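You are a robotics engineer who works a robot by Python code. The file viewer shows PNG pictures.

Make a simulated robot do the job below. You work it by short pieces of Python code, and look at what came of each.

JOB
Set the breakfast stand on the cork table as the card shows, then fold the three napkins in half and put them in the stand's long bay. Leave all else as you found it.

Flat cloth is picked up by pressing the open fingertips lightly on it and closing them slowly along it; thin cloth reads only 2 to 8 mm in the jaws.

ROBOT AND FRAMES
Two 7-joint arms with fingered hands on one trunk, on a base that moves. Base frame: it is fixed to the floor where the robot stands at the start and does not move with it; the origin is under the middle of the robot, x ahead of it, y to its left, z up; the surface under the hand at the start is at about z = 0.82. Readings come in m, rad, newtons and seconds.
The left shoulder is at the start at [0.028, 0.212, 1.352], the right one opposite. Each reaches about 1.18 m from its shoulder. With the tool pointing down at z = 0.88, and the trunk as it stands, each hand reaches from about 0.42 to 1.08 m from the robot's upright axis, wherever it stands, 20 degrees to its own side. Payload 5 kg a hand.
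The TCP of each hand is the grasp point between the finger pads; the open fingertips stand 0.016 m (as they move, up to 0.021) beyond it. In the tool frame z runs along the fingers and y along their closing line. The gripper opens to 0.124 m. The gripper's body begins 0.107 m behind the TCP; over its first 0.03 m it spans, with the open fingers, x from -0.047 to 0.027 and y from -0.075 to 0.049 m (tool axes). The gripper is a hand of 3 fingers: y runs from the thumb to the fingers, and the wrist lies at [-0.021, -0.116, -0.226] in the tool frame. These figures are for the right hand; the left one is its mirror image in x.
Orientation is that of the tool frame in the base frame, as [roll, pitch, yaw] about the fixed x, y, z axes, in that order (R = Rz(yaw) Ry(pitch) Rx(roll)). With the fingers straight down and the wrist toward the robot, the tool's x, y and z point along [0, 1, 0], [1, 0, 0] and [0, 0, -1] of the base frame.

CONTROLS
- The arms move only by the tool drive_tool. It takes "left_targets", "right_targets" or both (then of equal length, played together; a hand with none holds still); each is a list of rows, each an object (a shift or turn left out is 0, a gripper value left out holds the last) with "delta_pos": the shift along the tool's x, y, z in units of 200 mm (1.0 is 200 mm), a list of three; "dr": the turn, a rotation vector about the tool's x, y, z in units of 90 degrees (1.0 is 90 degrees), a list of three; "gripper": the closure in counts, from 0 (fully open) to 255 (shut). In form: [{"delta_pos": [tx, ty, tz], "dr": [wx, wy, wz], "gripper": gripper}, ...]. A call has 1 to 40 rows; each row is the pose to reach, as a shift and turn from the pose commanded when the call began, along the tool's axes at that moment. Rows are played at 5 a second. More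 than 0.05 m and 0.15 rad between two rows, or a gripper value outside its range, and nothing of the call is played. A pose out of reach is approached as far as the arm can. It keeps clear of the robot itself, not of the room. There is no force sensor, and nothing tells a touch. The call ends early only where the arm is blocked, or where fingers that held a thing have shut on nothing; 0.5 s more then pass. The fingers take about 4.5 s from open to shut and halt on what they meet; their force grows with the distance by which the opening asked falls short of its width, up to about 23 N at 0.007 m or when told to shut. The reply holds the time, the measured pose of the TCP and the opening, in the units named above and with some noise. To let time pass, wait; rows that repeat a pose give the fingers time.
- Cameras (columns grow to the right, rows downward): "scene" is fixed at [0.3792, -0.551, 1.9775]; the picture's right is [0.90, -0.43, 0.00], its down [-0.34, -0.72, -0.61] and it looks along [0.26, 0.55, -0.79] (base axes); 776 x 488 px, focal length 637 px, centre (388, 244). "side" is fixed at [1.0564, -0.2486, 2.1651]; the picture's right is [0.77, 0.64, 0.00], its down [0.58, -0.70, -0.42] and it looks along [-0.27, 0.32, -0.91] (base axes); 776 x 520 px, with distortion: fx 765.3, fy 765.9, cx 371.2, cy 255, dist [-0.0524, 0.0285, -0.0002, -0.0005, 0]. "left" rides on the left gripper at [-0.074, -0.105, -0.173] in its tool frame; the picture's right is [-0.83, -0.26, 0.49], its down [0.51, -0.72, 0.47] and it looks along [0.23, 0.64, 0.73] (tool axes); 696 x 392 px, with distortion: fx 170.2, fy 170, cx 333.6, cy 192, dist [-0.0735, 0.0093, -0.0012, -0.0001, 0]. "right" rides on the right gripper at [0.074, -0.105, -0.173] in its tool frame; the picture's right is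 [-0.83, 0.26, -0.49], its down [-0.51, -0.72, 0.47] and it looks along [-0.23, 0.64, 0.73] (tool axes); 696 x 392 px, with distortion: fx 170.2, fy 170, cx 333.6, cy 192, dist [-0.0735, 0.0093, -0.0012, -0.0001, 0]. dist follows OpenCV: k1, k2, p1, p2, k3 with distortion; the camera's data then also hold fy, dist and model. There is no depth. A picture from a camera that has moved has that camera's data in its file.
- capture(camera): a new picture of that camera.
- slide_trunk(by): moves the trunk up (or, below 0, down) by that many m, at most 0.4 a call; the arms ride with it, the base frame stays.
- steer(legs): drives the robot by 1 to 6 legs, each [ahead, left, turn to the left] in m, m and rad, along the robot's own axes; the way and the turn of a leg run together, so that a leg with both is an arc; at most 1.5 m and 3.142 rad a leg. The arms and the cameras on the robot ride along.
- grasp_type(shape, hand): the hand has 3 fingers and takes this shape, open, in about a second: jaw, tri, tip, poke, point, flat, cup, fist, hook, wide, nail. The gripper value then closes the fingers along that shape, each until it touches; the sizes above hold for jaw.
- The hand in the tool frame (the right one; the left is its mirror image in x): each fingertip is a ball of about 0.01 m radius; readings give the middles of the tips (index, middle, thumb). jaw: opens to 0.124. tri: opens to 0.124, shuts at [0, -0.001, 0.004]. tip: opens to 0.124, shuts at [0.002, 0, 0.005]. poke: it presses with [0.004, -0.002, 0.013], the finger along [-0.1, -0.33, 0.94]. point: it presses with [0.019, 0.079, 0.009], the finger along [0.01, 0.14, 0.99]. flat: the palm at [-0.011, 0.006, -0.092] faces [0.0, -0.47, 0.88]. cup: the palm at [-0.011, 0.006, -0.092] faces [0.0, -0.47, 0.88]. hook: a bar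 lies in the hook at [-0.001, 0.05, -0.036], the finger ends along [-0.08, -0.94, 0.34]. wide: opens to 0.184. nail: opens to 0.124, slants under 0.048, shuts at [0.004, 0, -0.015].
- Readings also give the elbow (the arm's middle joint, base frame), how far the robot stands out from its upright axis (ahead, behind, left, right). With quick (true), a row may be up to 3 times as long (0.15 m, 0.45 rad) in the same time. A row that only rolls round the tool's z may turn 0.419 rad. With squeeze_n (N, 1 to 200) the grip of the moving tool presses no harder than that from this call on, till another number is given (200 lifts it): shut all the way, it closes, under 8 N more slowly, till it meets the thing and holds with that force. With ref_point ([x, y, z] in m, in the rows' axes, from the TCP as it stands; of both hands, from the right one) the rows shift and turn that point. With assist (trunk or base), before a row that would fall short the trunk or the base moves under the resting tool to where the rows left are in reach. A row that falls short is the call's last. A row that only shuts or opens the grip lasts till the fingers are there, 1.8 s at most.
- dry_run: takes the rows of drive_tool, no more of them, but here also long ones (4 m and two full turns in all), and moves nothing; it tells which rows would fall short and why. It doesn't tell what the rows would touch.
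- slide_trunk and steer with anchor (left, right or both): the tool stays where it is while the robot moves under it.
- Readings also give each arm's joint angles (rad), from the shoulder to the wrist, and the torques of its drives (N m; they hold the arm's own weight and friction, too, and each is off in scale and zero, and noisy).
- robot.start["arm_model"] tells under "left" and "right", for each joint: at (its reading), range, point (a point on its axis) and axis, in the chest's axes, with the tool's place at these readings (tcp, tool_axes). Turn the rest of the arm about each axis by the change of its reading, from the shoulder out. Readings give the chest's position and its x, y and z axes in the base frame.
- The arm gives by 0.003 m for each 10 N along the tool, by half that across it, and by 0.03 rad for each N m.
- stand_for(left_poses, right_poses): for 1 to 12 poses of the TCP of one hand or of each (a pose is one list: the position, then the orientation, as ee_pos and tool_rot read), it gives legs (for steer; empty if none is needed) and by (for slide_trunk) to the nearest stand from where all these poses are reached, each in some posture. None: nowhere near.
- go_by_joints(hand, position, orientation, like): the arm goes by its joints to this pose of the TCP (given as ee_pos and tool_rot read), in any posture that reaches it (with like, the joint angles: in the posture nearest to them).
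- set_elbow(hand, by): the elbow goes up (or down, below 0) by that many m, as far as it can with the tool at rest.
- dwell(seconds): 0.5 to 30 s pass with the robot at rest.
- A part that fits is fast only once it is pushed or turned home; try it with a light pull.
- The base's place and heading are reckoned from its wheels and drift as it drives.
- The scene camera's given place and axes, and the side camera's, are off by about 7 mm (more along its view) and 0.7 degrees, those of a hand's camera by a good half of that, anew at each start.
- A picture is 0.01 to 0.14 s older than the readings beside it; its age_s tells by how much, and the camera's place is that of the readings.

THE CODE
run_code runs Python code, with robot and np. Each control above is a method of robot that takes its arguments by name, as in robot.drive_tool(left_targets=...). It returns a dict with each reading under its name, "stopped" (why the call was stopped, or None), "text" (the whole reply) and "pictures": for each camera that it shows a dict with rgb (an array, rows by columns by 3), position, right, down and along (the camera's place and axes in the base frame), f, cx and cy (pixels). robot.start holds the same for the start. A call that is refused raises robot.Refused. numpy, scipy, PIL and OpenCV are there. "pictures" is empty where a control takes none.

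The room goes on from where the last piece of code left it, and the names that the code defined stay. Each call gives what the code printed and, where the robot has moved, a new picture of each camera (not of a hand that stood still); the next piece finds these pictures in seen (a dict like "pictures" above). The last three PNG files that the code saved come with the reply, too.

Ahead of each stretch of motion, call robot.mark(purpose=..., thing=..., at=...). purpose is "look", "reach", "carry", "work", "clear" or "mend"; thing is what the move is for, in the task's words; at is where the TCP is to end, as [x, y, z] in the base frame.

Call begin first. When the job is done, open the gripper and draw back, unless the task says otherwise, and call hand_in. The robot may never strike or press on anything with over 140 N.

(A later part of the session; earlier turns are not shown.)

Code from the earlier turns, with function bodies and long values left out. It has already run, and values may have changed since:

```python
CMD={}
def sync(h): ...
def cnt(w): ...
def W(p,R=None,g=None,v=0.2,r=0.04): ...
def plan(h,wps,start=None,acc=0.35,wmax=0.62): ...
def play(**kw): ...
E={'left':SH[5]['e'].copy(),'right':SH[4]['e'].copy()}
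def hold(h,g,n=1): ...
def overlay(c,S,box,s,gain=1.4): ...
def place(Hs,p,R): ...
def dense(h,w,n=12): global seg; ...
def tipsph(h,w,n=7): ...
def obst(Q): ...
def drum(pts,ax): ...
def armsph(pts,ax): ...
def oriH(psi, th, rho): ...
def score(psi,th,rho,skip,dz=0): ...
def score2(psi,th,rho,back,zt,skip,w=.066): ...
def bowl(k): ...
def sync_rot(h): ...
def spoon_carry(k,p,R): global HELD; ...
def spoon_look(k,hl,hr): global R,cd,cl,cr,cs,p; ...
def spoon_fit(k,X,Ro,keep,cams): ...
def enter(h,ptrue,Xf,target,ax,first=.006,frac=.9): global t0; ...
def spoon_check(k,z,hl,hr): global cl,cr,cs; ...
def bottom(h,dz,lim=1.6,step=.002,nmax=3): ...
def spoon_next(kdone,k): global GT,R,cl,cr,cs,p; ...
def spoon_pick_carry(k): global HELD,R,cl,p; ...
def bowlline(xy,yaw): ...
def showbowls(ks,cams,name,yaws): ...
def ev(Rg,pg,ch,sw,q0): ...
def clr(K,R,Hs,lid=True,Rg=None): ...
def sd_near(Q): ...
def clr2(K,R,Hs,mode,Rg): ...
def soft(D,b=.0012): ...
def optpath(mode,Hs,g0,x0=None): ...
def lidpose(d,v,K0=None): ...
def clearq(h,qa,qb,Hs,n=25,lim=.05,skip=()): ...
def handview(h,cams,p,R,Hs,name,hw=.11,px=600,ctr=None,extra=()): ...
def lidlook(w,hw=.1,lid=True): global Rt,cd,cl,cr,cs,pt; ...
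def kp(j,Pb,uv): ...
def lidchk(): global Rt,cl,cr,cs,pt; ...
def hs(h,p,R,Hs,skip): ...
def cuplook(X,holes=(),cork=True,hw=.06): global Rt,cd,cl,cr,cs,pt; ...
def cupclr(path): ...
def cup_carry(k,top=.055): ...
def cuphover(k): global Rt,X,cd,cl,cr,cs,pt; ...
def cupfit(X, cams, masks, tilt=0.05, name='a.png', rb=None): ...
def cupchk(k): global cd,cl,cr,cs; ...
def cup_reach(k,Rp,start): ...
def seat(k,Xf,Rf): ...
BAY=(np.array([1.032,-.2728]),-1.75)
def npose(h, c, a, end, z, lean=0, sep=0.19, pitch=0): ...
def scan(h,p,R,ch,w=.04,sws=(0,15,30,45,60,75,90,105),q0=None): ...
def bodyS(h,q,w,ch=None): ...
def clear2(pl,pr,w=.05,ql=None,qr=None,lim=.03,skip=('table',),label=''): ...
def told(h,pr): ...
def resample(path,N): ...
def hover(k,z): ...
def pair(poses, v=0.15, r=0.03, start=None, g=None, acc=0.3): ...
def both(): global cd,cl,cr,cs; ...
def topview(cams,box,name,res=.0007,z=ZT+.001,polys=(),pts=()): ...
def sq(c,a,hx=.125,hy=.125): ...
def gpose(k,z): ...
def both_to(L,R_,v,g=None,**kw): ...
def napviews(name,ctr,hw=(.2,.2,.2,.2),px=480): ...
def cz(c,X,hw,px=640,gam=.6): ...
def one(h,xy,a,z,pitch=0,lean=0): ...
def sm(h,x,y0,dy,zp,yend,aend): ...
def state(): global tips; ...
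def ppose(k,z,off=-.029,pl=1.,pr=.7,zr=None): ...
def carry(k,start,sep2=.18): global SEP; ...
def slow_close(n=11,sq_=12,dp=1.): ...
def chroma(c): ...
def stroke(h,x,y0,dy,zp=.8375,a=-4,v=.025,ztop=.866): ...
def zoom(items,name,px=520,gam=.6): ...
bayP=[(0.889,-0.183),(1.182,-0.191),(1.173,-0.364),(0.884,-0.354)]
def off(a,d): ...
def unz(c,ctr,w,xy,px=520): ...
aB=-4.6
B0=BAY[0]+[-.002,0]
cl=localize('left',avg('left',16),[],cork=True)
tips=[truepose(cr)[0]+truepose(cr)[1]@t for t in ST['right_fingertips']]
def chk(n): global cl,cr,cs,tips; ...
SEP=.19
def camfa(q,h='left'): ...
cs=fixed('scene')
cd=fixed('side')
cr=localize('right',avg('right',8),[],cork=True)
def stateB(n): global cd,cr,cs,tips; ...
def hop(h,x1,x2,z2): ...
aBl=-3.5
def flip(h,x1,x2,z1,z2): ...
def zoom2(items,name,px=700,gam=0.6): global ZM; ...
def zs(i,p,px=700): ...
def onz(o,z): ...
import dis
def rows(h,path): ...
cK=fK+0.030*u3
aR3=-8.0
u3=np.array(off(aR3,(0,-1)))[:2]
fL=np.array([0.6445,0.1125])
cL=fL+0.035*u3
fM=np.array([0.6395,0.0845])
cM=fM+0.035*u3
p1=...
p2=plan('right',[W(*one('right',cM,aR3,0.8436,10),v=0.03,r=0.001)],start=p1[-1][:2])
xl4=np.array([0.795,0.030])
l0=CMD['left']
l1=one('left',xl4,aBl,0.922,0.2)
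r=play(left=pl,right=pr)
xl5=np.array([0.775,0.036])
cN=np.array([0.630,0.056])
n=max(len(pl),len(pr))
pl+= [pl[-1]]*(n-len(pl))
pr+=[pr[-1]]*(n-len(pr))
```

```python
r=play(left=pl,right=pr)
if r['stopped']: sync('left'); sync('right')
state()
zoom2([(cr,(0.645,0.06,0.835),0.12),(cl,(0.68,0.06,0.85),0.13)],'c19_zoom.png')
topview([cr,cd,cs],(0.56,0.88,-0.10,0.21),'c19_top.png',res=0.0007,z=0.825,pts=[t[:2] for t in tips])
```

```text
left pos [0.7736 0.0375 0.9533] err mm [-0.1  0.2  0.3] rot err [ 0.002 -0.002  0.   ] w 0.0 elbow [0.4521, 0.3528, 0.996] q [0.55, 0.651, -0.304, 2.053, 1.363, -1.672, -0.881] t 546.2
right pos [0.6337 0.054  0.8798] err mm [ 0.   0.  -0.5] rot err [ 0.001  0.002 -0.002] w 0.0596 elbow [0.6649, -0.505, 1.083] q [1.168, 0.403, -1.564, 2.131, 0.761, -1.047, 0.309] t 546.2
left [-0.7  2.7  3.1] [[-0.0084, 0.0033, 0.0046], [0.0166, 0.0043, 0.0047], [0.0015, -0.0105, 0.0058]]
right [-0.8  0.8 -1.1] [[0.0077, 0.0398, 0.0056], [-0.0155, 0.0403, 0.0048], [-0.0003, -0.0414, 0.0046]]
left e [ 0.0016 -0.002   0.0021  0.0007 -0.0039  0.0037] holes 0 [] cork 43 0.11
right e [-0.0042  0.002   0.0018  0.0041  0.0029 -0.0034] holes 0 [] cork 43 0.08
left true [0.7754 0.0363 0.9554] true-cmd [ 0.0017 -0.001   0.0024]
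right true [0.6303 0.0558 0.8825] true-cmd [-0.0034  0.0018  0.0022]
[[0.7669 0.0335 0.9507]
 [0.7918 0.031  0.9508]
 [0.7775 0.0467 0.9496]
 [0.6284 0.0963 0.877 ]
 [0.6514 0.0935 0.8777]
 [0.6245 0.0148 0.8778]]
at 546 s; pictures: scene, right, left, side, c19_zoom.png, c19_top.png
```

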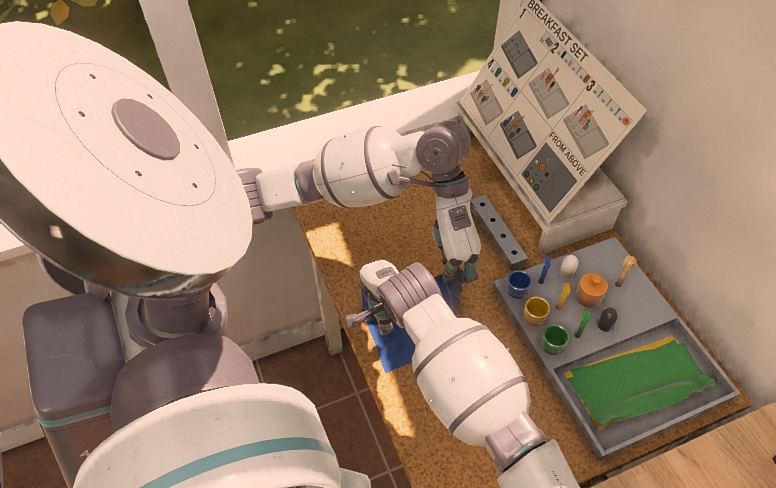

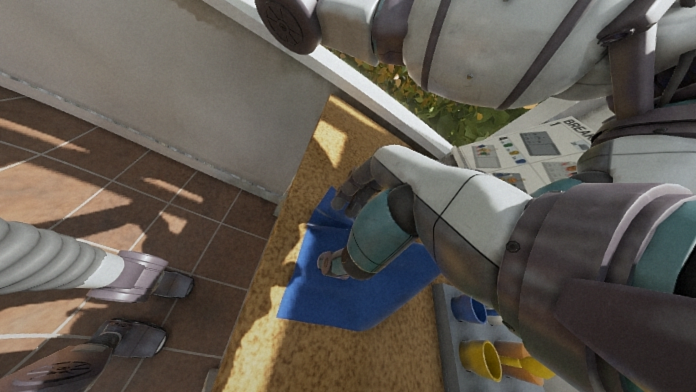

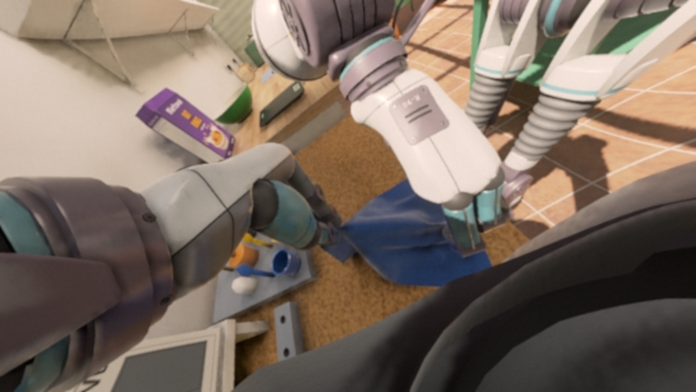

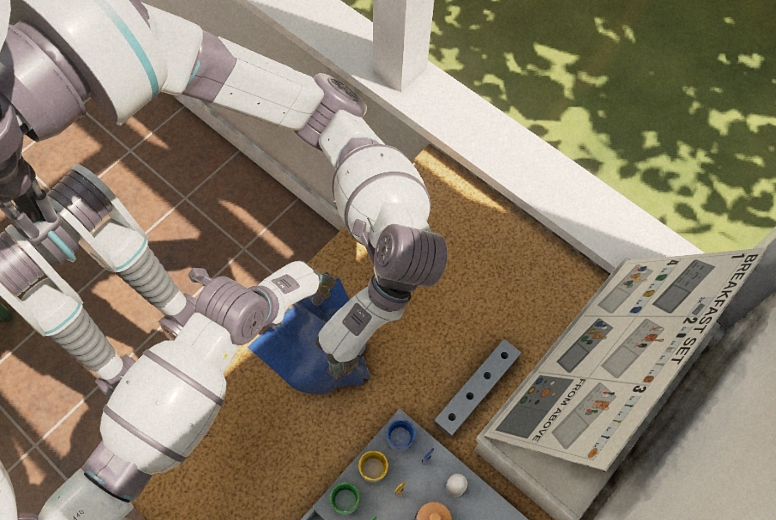

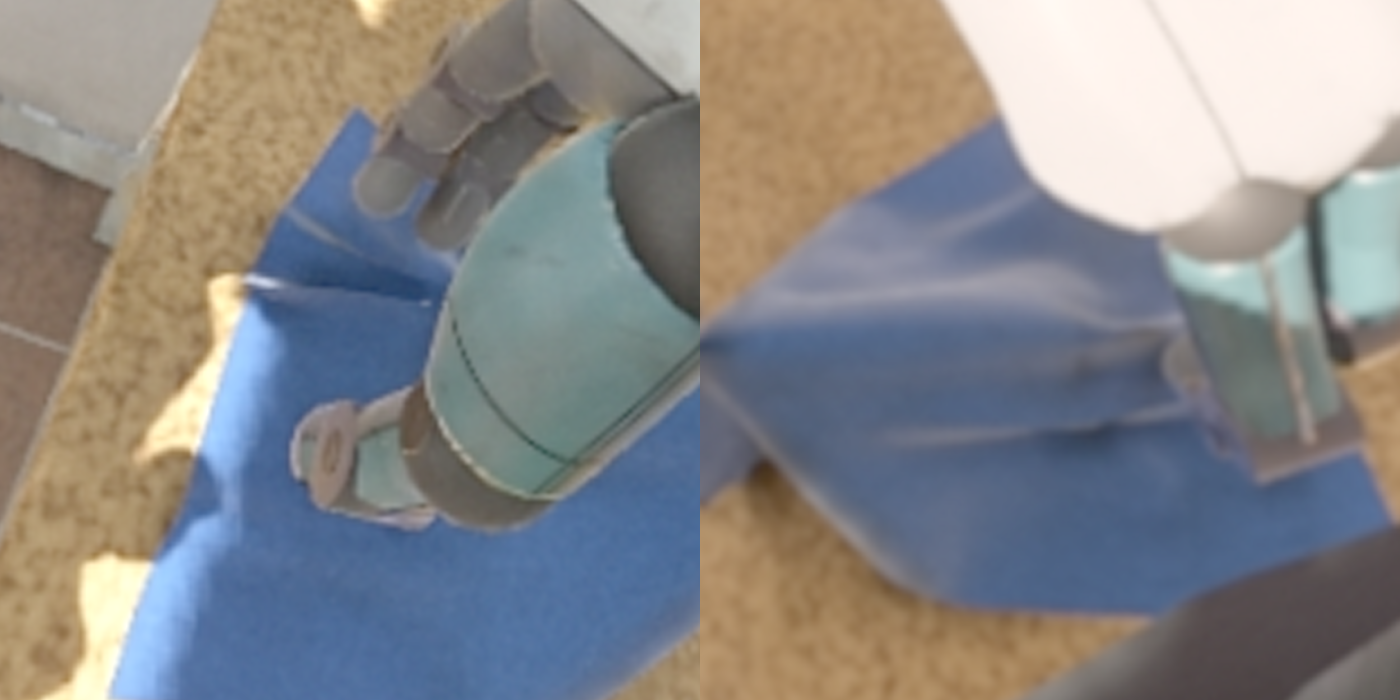

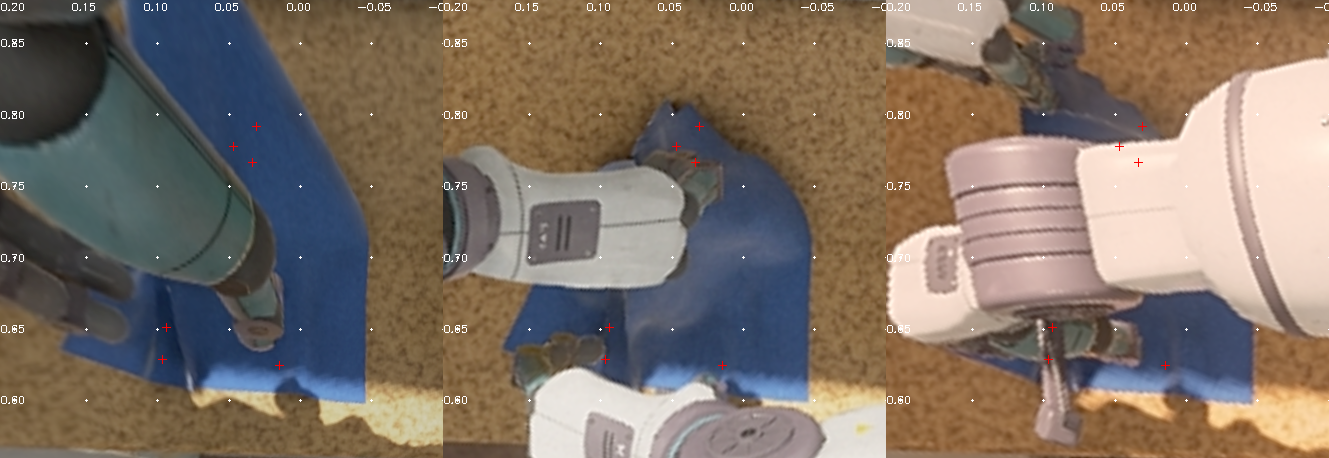

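```python
cO=np.array([0.640,0.0655])
p1=plan('right',[W(*one('right',cO,aR3,0.860,-2),g=cnt(0.05),v=0.06,r=0.006),W(*one('right',cO,aR3,0.8391,-2),v=0.035,r=0.0008)])
p1=[(p,R,cnt(0.05)) for p,R,g in p1]+[(*one('right',cO,aR3,0.8391,-2),cnt(0.05))]
p2=[(*one('right',cO-u3*(0.05-wv)/2,aR3,0.8391,-2-(0.05-wv)*25),cnt(wv)) for wv in (0.046,0.042,0.038,0.034,0.030,0.030)]
cP=cO-u3*0.010
pr=p1+p2
xl6=np.array([0.775,0.048])
l0=CMD['left']; l1=one('left',xl6,aBl,0.950,0.2)
pl=[(l0[0]+(l1[0]-l0[0])*(i+1)/len(pr),l1[1],None) for i in range(len(pr))]
print(len(pr)); clear2(pl,pr,w=0.05,lim=0.05)
robot.mark(purpose='reach',thing='blue napkin',at=[*cP,0.8391])
r=play(left=pl,right=pr,squeeze_n=6)
if r['stopped']: sync('left'); sync('right')
state()
zoom2([(cr,(0.635,0.075,0.835),0.06),(cl,(0.66,0.07,0.84),0.09)],'c20_zoom.png')
topview([cr,cd,cs],(0.56,0.88,-0.10,0.21),'c20_top.png',res=0.0007,z=0.825,pts=[t[:2] for t in tips])
```

```text
13
 rows 13 | l sw 42..43 end 43 lim 0.34(j6) | r sw 66..67 end 66 lim 0.40(j4) []
left pos [0.774  0.0488 0.9482] err mm [ 0.3 -0.5  0.2] rot err [ 0.002 -0.002  0.   ] w 0.0 elbow [0.4459, 0.3599, 0.9981] q [0.538, 0.667, -0.291, 2.042, 1.374, -1.665, -0.906] t 549.6
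right pos [0.6452 0.0719 0.8386] err mm [ 0.1 -1.5  1.2] rot err [-0.005  0.001 -0.002] w 0.0349 elbow [0.6519, -0.4971, 1.0619] q [1.112, 0.384, -1.58, 2.037, 0.717, -0.949, 0.258] t 549.6
left [-0.9  2.6  3.4] [[-0.0084, 0.0033, 0.0046], [0.0166, 0.0043, 0.0047], [0.0015, -0.0105, 0.0058]]
right [-0.4 -3.8  4. ] [[0.0071, 0.0234, 0.0031], [-0.0148, 0.0256, 0.0042], [-0.0001, -0.0257, 0.0029]]
left e [ 0.0015 -0.0018  0.0022  0.0006 -0.0034  0.0038] holes 0 [] cork 32 0.09
right e [-0.0044  0.003   0.002   0.0041  0.0016 -0.0064] holes 0 [] cork 17 0.16
left true [0.7759 0.0474 0.9504] true-cmd [ 0.0022 -0.0019  0.0024]
right true [0.6417 0.0748 0.8403] true-cmd [-0.0034  0.0014  0.0029]
[[0.7674 0.0446 0.9457]
 [0.7923 0.0422 0.9458]
 [0.7781 0.0578 0.9446]
 [0.6381 0.0991 0.8382]
 [0.6601 0.0981 0.8372]
 [0.638  0.0495 0.8364]]
at 550 s; pictures: scene, right, left, side, c20_zoom.png, c20_top.png
```

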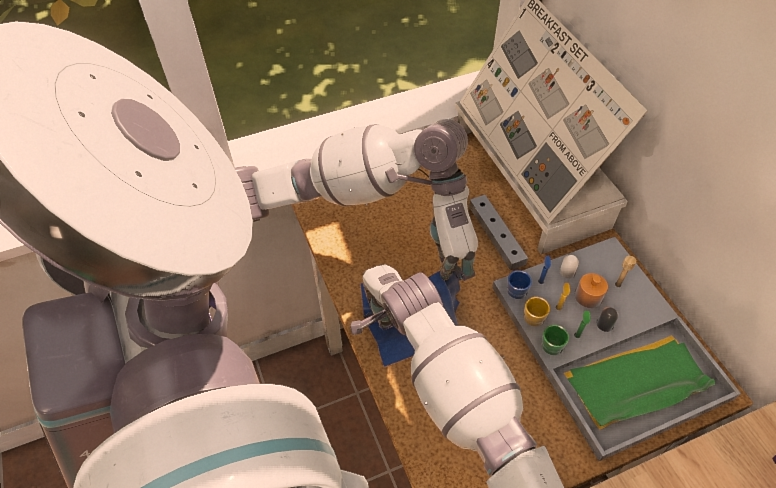

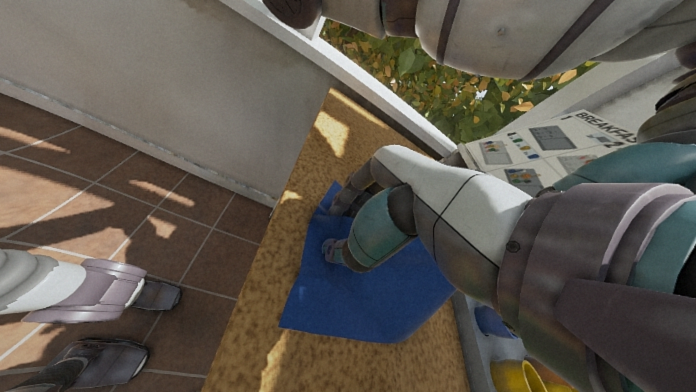

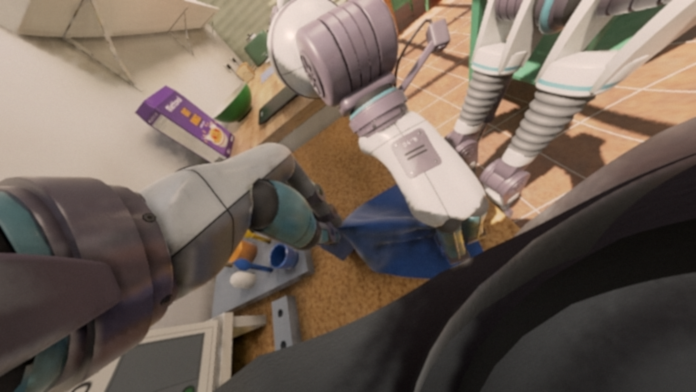

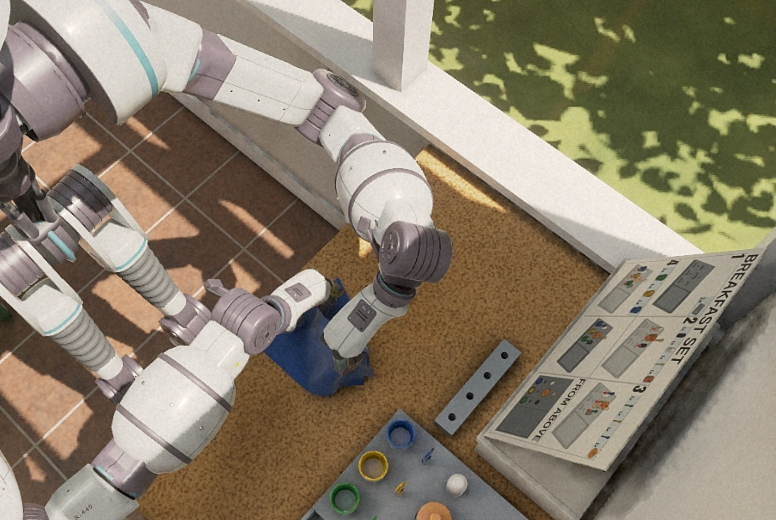

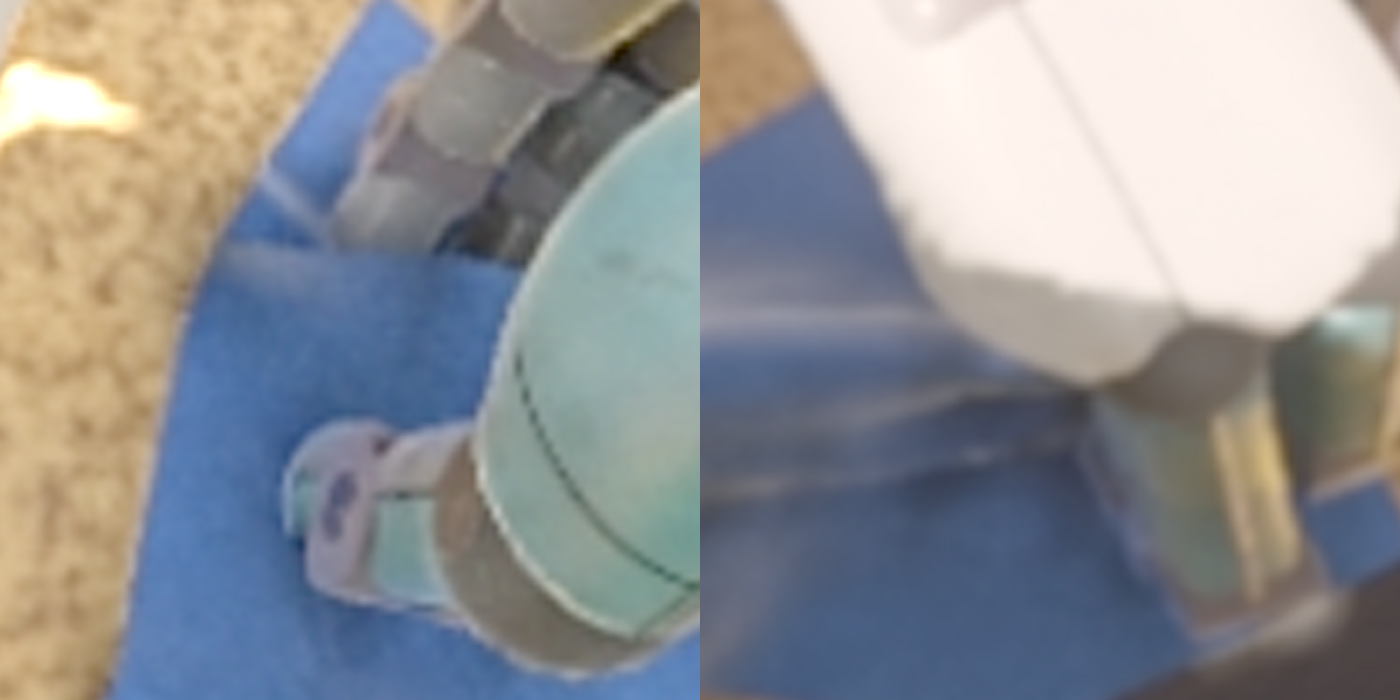

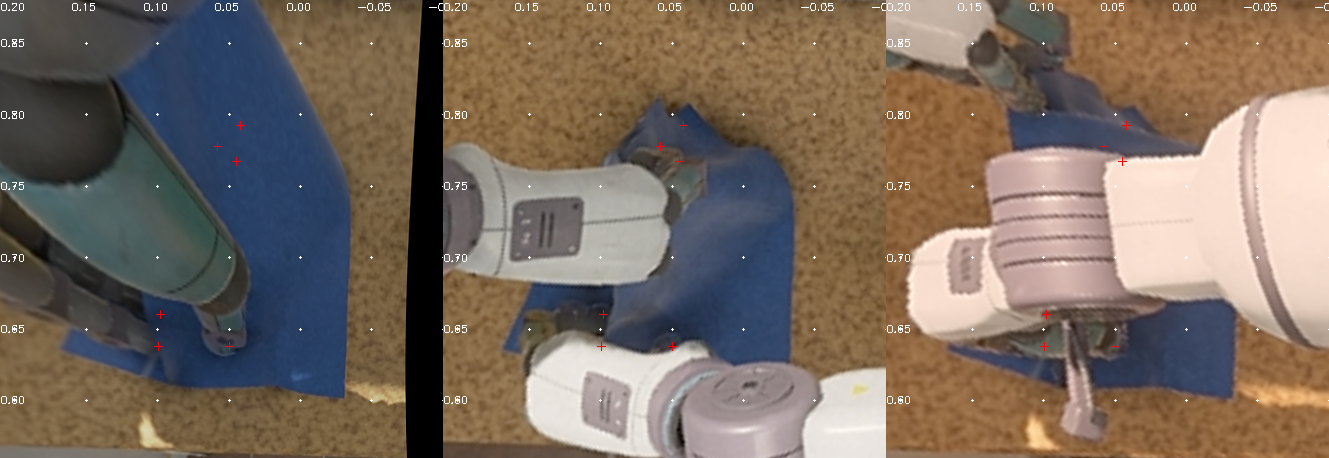

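```python
p2=[(*one('right',cO-u3*(0.05-wv)/2,aR3,0.8391,-2.5-(0.03-wv)*55),cnt(wv)) for wv in (0.026,0.022,0.018,0.018,0.018)]
cQ=cO-u3*0.016
robot.mark(purpose='reach',thing='blue napkin',at=[*cQ,0.8391])
r=play(right=p2,squeeze_n=6)
if r['stopped']: sync('left'); sync('right')
state()
zoom2([(cr,(0.638,0.082,0.837),0.045),(cd,(0.65,0.075,0.84),0.07)],'c21_zoom.png')
topview([cr,cd,cs],(0.56,0.88,-0.10,0.21),'c21_top.png',res=0.0007,z=0.825,pts=[t[:2] for t in tips])
```

```text
right pos [0.6461 0.0792 0.8379] err mm [ 0.2 -0.1  0.5] rot err [0.001 0.004 0.   ] w 0.0162 elbow [0.6512, -0.4941, 1.0588] q [1.105, 0.377, -1.576, 2.025, 0.714, -0.932, 0.255] t 551.4
left [-1.3  2.2  2.7] [[-0.0084, 0.0033, 0.0046], [0.0166, 0.0043, 0.0047], [0.0015, -0.0105, 0.0058]]
right [-0.5 -1.6  1.6] [[0.0075, 0.0154, 0.0039], [-0.0151, 0.0169, 0.0044], [0.001, -0.0147, 0.0027]]
left e [ 0.0016 -0.0018  0.0021  0.0005 -0.0032  0.0037] holes 0 [] cork 32 0.11
right e [-0.0047  0.0028  0.0022  0.004   0.0017 -0.0067] holes 0 [] cork 14 0.18
left true [0.7761 0.0476 0.9503] true-cmd [ 0.0024 -0.0017  0.0023]
right true [0.6421 0.0821 0.8398] true-cmd [-0.0039  0.0027  0.0024]
[[0.7676 0.0447 0.9457]
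 [0.7925 0.0423 0.9457]
 [0.7782 0.058  0.9445]
 [0.6369 0.0986 0.8368]
 [0.6595 0.0968 0.8363]
 [0.6389 0.0679 0.8363]]
at 551 s; pictures: scene, right, side, c21_zoom.png, c21_top.png
```

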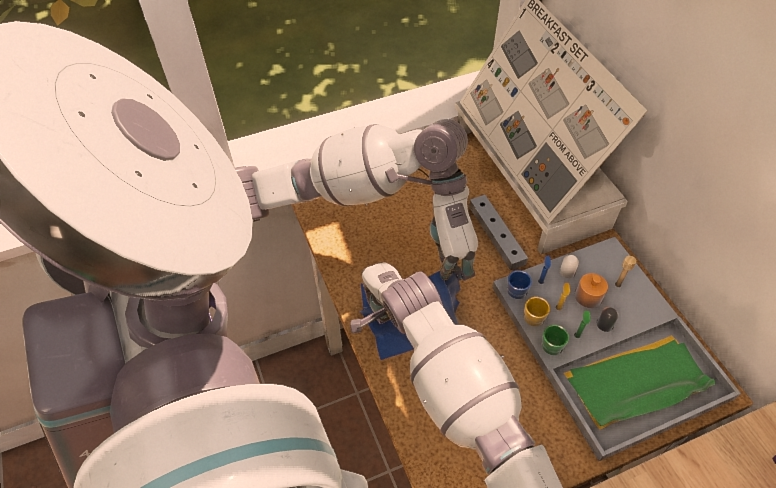

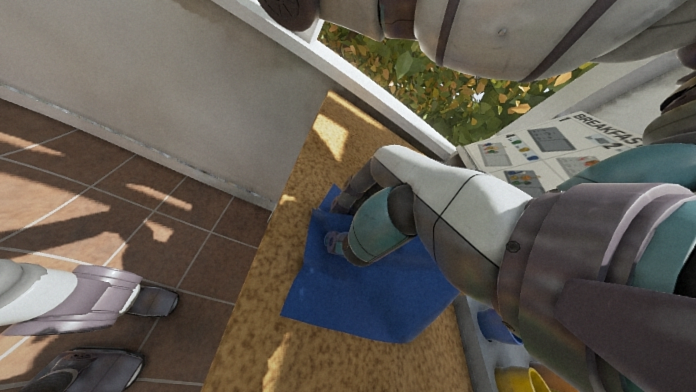

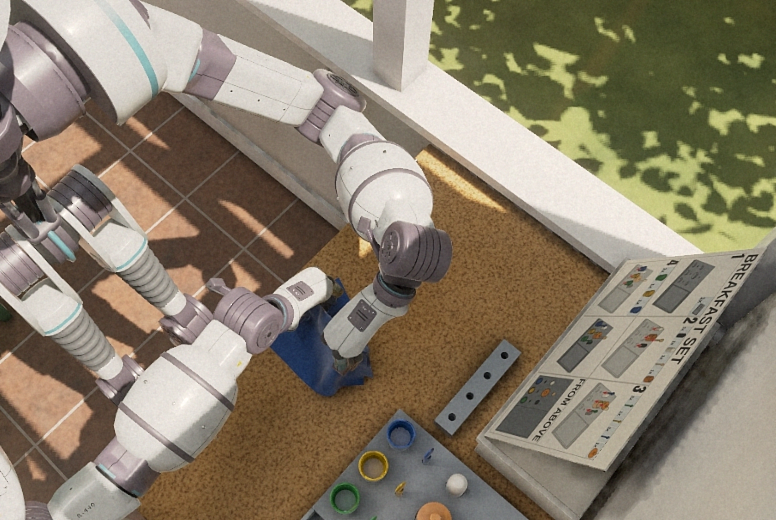

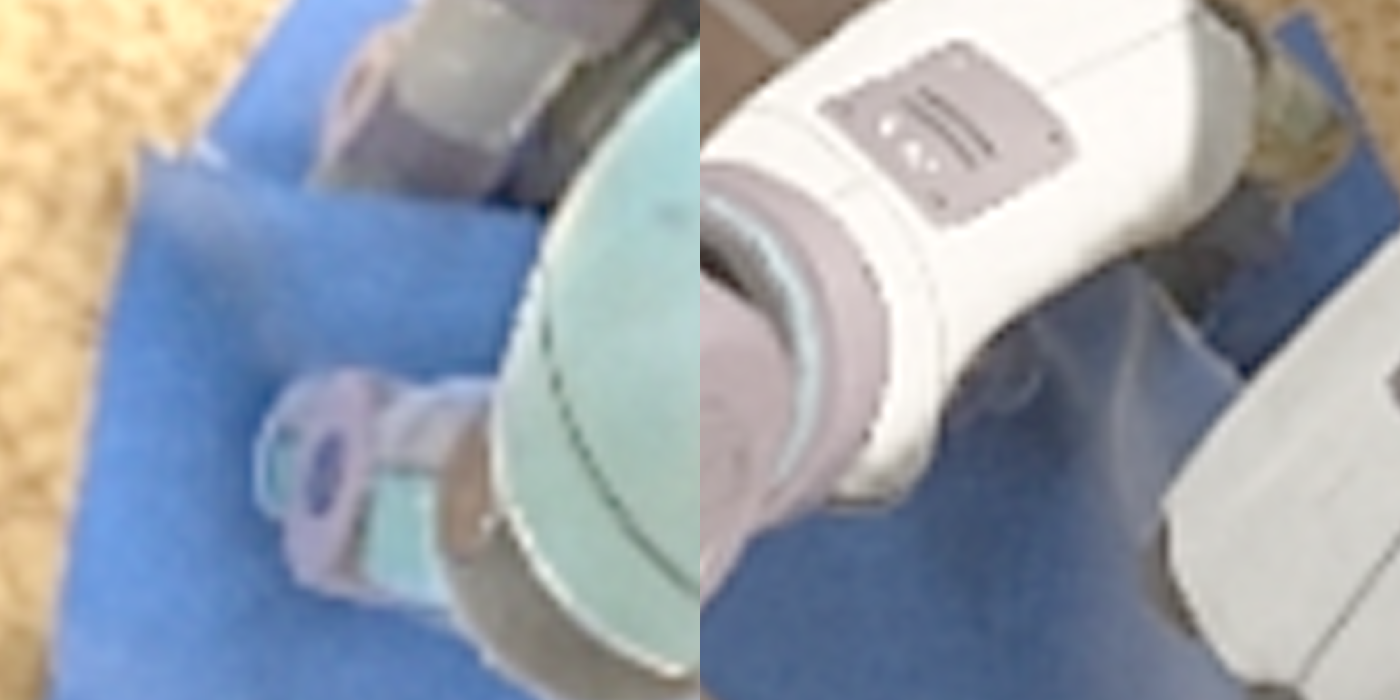

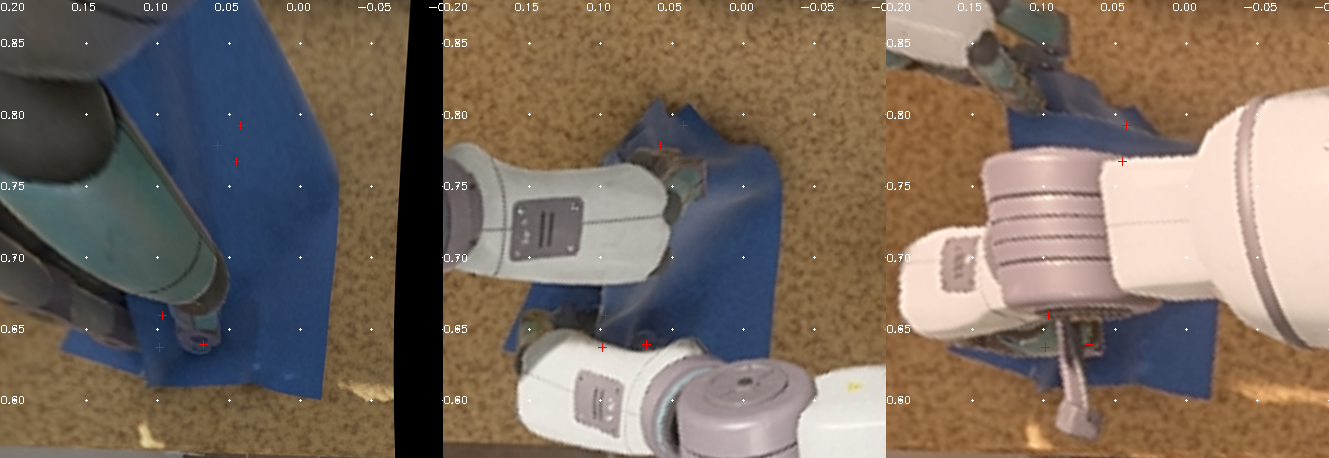

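```python
robot.mark(purpose='reach',thing='blue napkin',at=[*cQ,0.8391])
r=play(right=hold('right',255,1),squeeze_n=6)
if r['stopped']: sync('left'); sync('right')
robot.mark(purpose='work',thing='blue napkin',at=[*(cQ+[0.002,-0.002]),0.864])
pr=plan('right',[W(*one('right',cQ+[0.002,-0.002],aR3,0.864,-1),v=0.025,r=0.001)])
r=play(right=pr)
if r['stopped']: sync('left'); sync('right')
state()
zoom2([(cr,(0.642,0.08,0.85),0.10),(cd,(0.67,0.07,0.85),0.12)],'c22_zoom.png')
topview([cr,cd,cs],(0.56,0.88,-0.10,0.21),'c22_top.png',res=0.0007,z=0.825,pts=[t[:2] for t in tips])
```

```text
right pos [0.6461 0.079  0.8377] err mm [ 0.2 -0.3  0.3] rot err [0.001 0.004 0.   ] w 0.0116 elbow [0.6512, -0.4941, 1.0588] q [1.105, 0.377, -1.576, 2.025, 0.714, -0.932, 0.255] t 552.1
right pos [0.6477 0.0771 0.8621] err mm [-0.2 -0.2 -0.2] rot err [-0.    -0.003  0.   ] w 0.0059 elbow [0.664, -0.487, 1.072] q [1.143, 0.363, -1.56, 2.054, 0.75, -1.009, 0.274] t 554.0
left [-0.8  2.6  2.8] [[-0.0084, 0.0033, 0.0046], [0.0166, 0.0043, 0.0047], [0.0015, -0.0105, 0.0058]]
right [-0.4  0.3 -0.7] [[0.0079, 0.0092, 0.0035], [-0.0145, 0.0105, 0.0037], [0.0014, -0.0089, 0.0016]]
left e [ 0.0015 -0.0018  0.0022  0.0005 -0.0032  0.0037] holes 0 [] cork 33 0.1
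right e [-0.0046  0.0021  0.0022  0.0047  0.0031 -0.0033] holes 0 [] cork 20 0.17
left true [0.7762 0.0476 0.9502] true-cmd [ 0.0025 -0.0017  0.0022]
right true [0.6443 0.079  0.8642] true-cmd [-0.0037  0.0016  0.0019]
[[0.7676 0.0448 0.9455]
 [0.7925 0.0424 0.9456]
 [0.7783 0.058  0.9444]
 [0.6378 0.0893 0.8608]
 [0.6601 0.0873 0.8607]
 [0.6416 0.0704 0.8624]]
at 554 s; pictures: scene, right, side, c22_zoom.png, c22_top.png
```

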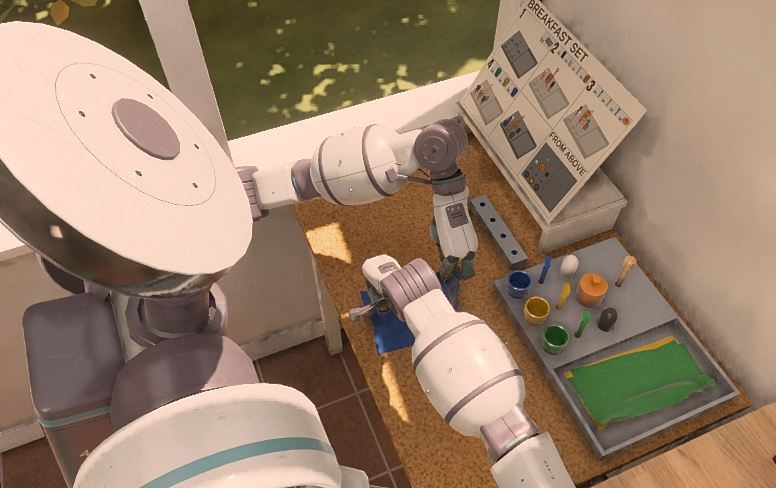

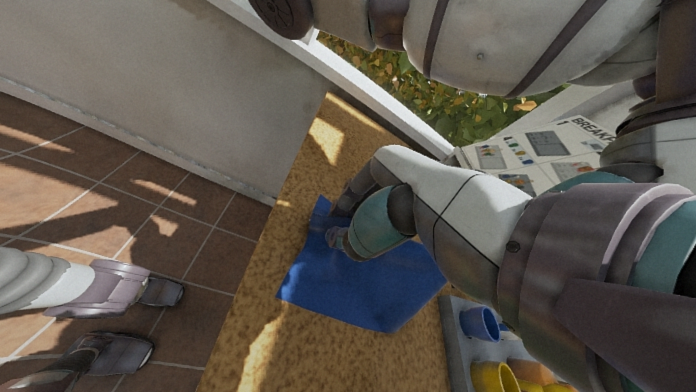

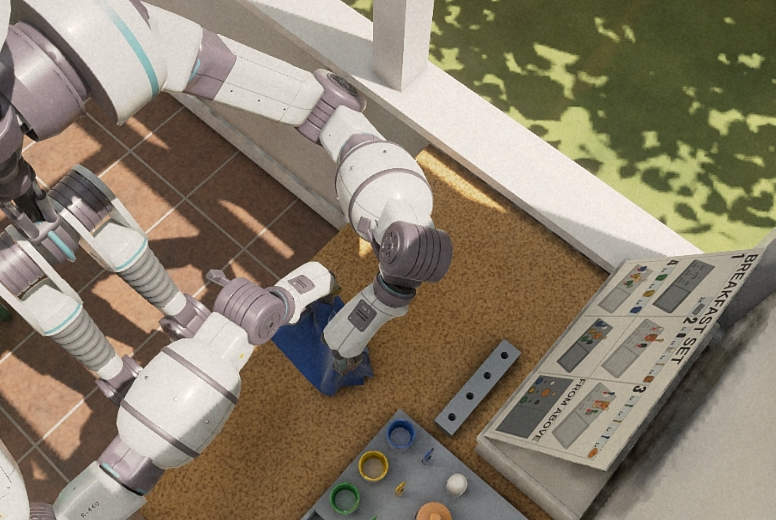

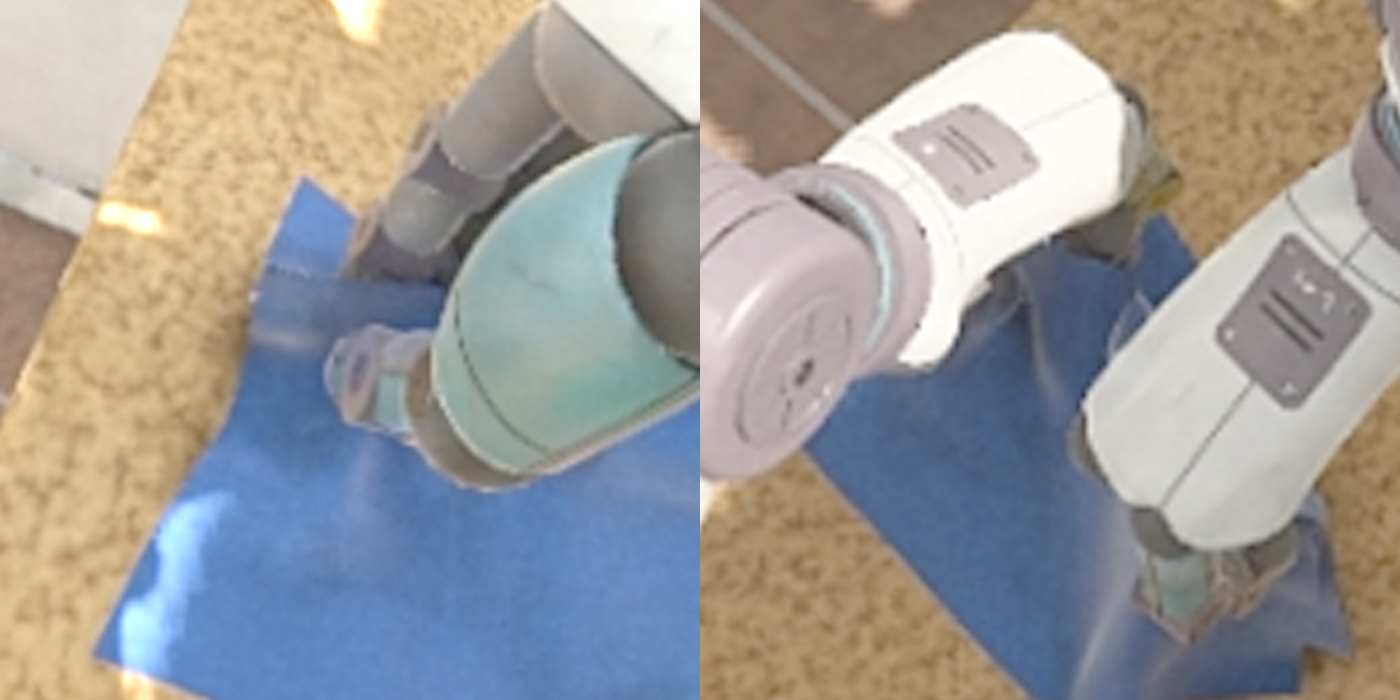

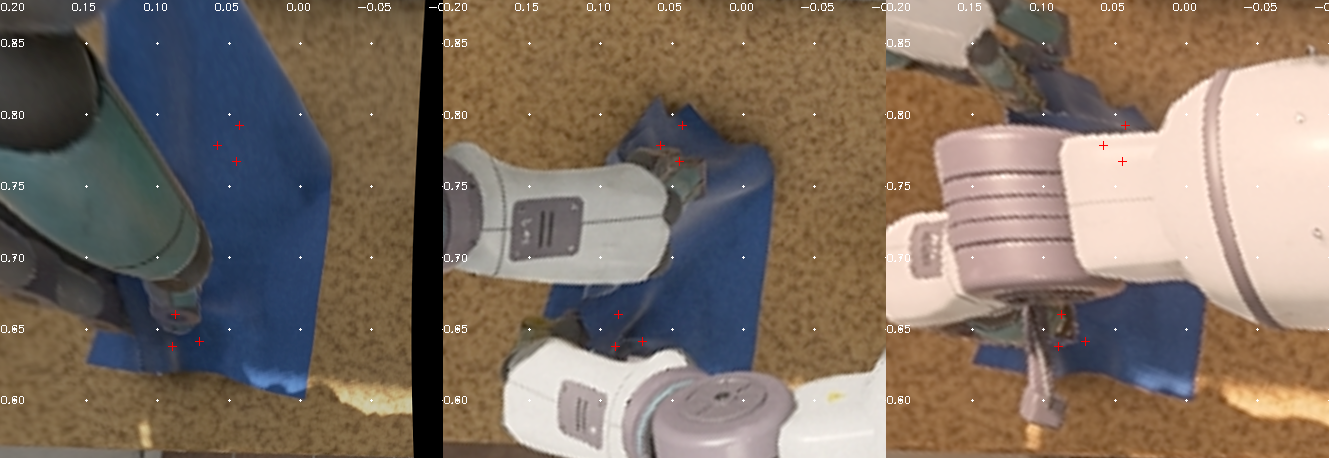

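```python
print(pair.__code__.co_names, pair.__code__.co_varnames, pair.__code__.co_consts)
dis.dis(pair)
print(SEP, BAY, B0, aB)
```

```text
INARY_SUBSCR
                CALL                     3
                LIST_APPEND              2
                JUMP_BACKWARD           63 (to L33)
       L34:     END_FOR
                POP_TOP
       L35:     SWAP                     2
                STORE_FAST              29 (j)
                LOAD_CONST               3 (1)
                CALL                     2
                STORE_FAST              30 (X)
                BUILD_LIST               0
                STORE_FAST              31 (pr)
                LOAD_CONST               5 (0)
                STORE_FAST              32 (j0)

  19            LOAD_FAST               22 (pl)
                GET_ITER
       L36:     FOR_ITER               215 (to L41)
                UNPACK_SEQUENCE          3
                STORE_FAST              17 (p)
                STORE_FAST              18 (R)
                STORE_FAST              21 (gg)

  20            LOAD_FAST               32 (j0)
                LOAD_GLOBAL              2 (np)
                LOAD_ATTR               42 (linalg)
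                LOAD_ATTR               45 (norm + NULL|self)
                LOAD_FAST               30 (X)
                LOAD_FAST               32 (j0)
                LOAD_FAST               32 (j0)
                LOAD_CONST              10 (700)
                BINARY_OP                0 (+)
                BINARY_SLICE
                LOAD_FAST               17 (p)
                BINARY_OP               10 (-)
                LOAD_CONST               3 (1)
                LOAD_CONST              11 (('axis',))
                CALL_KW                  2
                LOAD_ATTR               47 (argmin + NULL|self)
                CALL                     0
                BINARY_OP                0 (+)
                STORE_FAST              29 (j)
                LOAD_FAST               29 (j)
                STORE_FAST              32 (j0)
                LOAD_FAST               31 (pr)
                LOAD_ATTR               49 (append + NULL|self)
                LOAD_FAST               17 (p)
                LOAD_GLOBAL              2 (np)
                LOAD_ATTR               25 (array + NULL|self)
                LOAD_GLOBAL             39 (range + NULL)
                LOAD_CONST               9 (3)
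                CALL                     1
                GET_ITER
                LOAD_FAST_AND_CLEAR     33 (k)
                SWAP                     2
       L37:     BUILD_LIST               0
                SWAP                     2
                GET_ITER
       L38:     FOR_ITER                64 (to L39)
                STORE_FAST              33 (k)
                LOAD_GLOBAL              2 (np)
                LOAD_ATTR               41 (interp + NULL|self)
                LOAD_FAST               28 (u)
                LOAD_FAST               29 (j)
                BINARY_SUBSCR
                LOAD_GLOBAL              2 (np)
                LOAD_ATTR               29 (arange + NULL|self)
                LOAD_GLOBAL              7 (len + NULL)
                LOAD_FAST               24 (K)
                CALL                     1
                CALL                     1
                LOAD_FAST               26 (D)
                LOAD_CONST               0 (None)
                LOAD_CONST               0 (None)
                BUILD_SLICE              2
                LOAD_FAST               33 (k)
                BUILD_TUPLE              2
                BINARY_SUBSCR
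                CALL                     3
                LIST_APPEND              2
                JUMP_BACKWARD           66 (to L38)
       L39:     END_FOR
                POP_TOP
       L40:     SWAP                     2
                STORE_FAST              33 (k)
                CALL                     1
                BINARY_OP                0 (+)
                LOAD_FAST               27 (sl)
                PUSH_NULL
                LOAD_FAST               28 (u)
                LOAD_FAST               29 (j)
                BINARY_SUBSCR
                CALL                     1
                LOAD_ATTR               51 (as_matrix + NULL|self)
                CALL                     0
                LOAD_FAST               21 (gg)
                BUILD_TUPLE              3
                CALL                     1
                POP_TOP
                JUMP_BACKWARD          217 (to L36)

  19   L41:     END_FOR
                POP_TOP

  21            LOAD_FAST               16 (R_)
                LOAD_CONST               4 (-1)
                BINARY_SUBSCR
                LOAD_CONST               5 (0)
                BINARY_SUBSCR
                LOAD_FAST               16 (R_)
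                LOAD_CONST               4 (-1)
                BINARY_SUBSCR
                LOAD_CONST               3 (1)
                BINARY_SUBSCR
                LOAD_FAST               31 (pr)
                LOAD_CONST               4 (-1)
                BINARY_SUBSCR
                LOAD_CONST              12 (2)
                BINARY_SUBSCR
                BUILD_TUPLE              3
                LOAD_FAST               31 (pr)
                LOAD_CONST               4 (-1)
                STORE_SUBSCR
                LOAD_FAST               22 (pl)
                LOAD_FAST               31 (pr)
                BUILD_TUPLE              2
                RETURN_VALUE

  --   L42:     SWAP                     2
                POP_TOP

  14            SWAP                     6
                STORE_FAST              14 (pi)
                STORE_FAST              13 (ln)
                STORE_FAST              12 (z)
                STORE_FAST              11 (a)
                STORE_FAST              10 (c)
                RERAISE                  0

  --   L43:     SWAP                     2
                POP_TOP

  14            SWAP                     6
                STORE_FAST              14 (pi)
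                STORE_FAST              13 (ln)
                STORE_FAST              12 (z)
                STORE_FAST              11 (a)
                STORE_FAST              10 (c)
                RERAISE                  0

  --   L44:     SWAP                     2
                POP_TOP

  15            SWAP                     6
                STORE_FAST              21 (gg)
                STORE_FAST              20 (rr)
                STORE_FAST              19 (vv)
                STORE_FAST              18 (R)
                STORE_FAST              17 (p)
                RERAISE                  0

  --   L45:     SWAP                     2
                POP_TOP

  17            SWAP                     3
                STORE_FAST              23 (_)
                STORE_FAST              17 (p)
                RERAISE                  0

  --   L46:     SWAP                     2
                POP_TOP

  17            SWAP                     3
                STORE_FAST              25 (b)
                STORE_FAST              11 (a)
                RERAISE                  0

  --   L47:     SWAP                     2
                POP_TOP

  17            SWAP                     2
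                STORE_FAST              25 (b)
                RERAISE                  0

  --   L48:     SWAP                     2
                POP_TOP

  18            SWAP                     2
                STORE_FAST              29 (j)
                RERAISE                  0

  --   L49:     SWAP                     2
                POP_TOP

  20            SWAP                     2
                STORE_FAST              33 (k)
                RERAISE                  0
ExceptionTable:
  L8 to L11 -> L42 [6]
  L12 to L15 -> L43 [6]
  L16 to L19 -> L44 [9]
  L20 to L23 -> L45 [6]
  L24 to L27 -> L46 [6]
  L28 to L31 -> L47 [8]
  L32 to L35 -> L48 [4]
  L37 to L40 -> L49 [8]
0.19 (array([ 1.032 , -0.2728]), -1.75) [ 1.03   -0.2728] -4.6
at 554 s; pictures: none, as the robot has not moved
```

```python
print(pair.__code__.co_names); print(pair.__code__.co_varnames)
print(W_ if 'W_' in globals() else '')
SEP=0.172
pl,pr=pair([((0.72,0.05),-8,0.95,0,0),((0.73,0.03),-6,1.01,0,0)],v=0.06,r=0.02)
for a,b in zip(pl,pr): print(np.round(a[0]+E['left'][:3],4),np.round(b[0]+E['right'][:3],4),round(np.linalg.norm(a[0]+E['left'][:3]-b[0]-E['right'][:3]),4))
print(pl[-1][1],pr[-1][1])
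print(E, bayP)
```

```text
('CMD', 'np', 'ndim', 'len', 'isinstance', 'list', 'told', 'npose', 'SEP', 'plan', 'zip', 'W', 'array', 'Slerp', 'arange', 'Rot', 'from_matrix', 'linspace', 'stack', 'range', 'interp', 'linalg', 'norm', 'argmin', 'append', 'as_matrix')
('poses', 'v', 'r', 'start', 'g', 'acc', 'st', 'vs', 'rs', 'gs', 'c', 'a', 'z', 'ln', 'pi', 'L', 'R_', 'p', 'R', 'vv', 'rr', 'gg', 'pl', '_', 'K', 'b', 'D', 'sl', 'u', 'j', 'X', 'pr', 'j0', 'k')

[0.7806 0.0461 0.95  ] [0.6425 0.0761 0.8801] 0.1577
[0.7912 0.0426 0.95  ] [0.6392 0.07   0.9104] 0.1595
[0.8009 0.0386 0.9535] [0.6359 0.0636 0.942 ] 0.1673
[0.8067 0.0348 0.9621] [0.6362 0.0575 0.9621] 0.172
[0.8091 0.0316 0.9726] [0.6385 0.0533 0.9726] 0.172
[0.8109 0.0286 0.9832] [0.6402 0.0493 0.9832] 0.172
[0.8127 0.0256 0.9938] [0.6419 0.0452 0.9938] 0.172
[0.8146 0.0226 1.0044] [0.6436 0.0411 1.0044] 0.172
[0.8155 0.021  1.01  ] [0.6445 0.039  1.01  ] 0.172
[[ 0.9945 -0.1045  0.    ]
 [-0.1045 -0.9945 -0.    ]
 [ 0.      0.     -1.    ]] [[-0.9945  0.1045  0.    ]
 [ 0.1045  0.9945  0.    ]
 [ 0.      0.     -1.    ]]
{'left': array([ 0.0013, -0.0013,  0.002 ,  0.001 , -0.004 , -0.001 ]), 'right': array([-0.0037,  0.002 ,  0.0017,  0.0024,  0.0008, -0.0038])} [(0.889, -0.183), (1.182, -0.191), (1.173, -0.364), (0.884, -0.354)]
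at 554 s; pictures: none, as the robot has not moved
```

```python
SEP=0.174
pl,pr=pair([((0.722,0.045),-8,0.985,0,0),((0.730,0.015),-6,1.018,0,0)],v=[0.028,0.07],r=0.015)
print(len(pl))
for a,b in zip(pl,pr): print(np.round(b[0]+E['right'][:3],4),round(np.linalg.norm(a[0]+E['left'][:3]-b[0]-E['right'][:3]),4))
clear2(pl,pr,w=0,lim=0.04)
```

```text
13
[0.6434 0.0773 0.8751] 0.1586
[0.6426 0.0749 0.8882] 0.158
[0.6416 0.0724 0.9016] 0.1581
[0.6407 0.07   0.9149] 0.1589
[0.6398 0.0675 0.9282] 0.1604
[0.6389 0.0651 0.9415] 0.1626
[0.6379 0.0626 0.9548] 0.1654
[0.6366 0.0598 0.9683] 0.1688
[0.635  0.0566 0.9816] 0.1727
[0.6371 0.0501 0.9918] 0.174
[0.6399 0.0397 1.0024] 0.174
[0.6423 0.0292 1.0129] 0.174
[0.6435 0.0241 1.018 ] 0.174
 rows 13 | l sw 39..43 end 39 lim 0.24(j6) | r sw 66..70 end 70 lim 0.24(j4) []
at 554 s; pictures: none, as the robot has not moved
```

```python
robot.mark(purpose='work',thing='blue napkin',at=[0.6435,0.0241,1.018])
r=play(left=pl,right=pr)
if r['stopped']: sync('left'); sync('right')
state()
napviews('c23_nap.png',(0.73,0.015,0.96))
```

```text
left pos [0.8156 0.007  1.0161] err mm [ 0.4 -0.2  0.1] rot err [ 0.001 -0.    -0.001] w 0.0 elbow [0.5289, 0.3389, 1.028] q [0.77, 0.621, -0.412, 1.984, 1.435, -1.719, -0.81] t 557.1
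right pos [0.6471 0.0219 1.0159] err mm [-0.1 -0.2 -0.4] rot err [ 0.003 -0.002 -0.002] w 0.0057 elbow [0.7008, -0.529, 1.159] q [1.342, 0.456, -1.419, 2.276, 1.025, -1.166, 0.305] t 557.1
left [-2.2  2.  -0.8] [[-0.0084, 0.0033, 0.0046], [0.0166, 0.0043, 0.0047], [0.0015, -0.0105, 0.0058]]
right [-2.3  1.  -2.4] [[0.0079, 0.0092, 0.0035], [-0.0145, 0.0105, 0.0037], [0.0014, -0.0089, 0.0016]]
left e [ 0.001  -0.0021  0.0021  0.0008 -0.0037  0.0009] holes 0 [] cork 20 0.11
right e [-0.0036  0.0017  0.0008  0.0034  0.0028 -0.0049] holes 0 [] cork 60 0.11
left true [0.817  0.0057 1.018 ] true-cmd [ 0.0017 -0.0015  0.002 ]
right true [0.6448 0.0235 1.0168] true-cmd [-0.0024  0.0014  0.0005]
[[ 0.8083  0.0034  1.0133]
 [ 0.833  -0.0003  1.0133]
 [ 0.8196  0.016   1.0122]
 [ 0.638   0.0335  1.0133]
 [ 0.6604  0.0323  1.0131]
 [ 0.6424  0.0148  1.0151]]
at 562 s; pictures: scene, right, left, side, c23_nap.png
```

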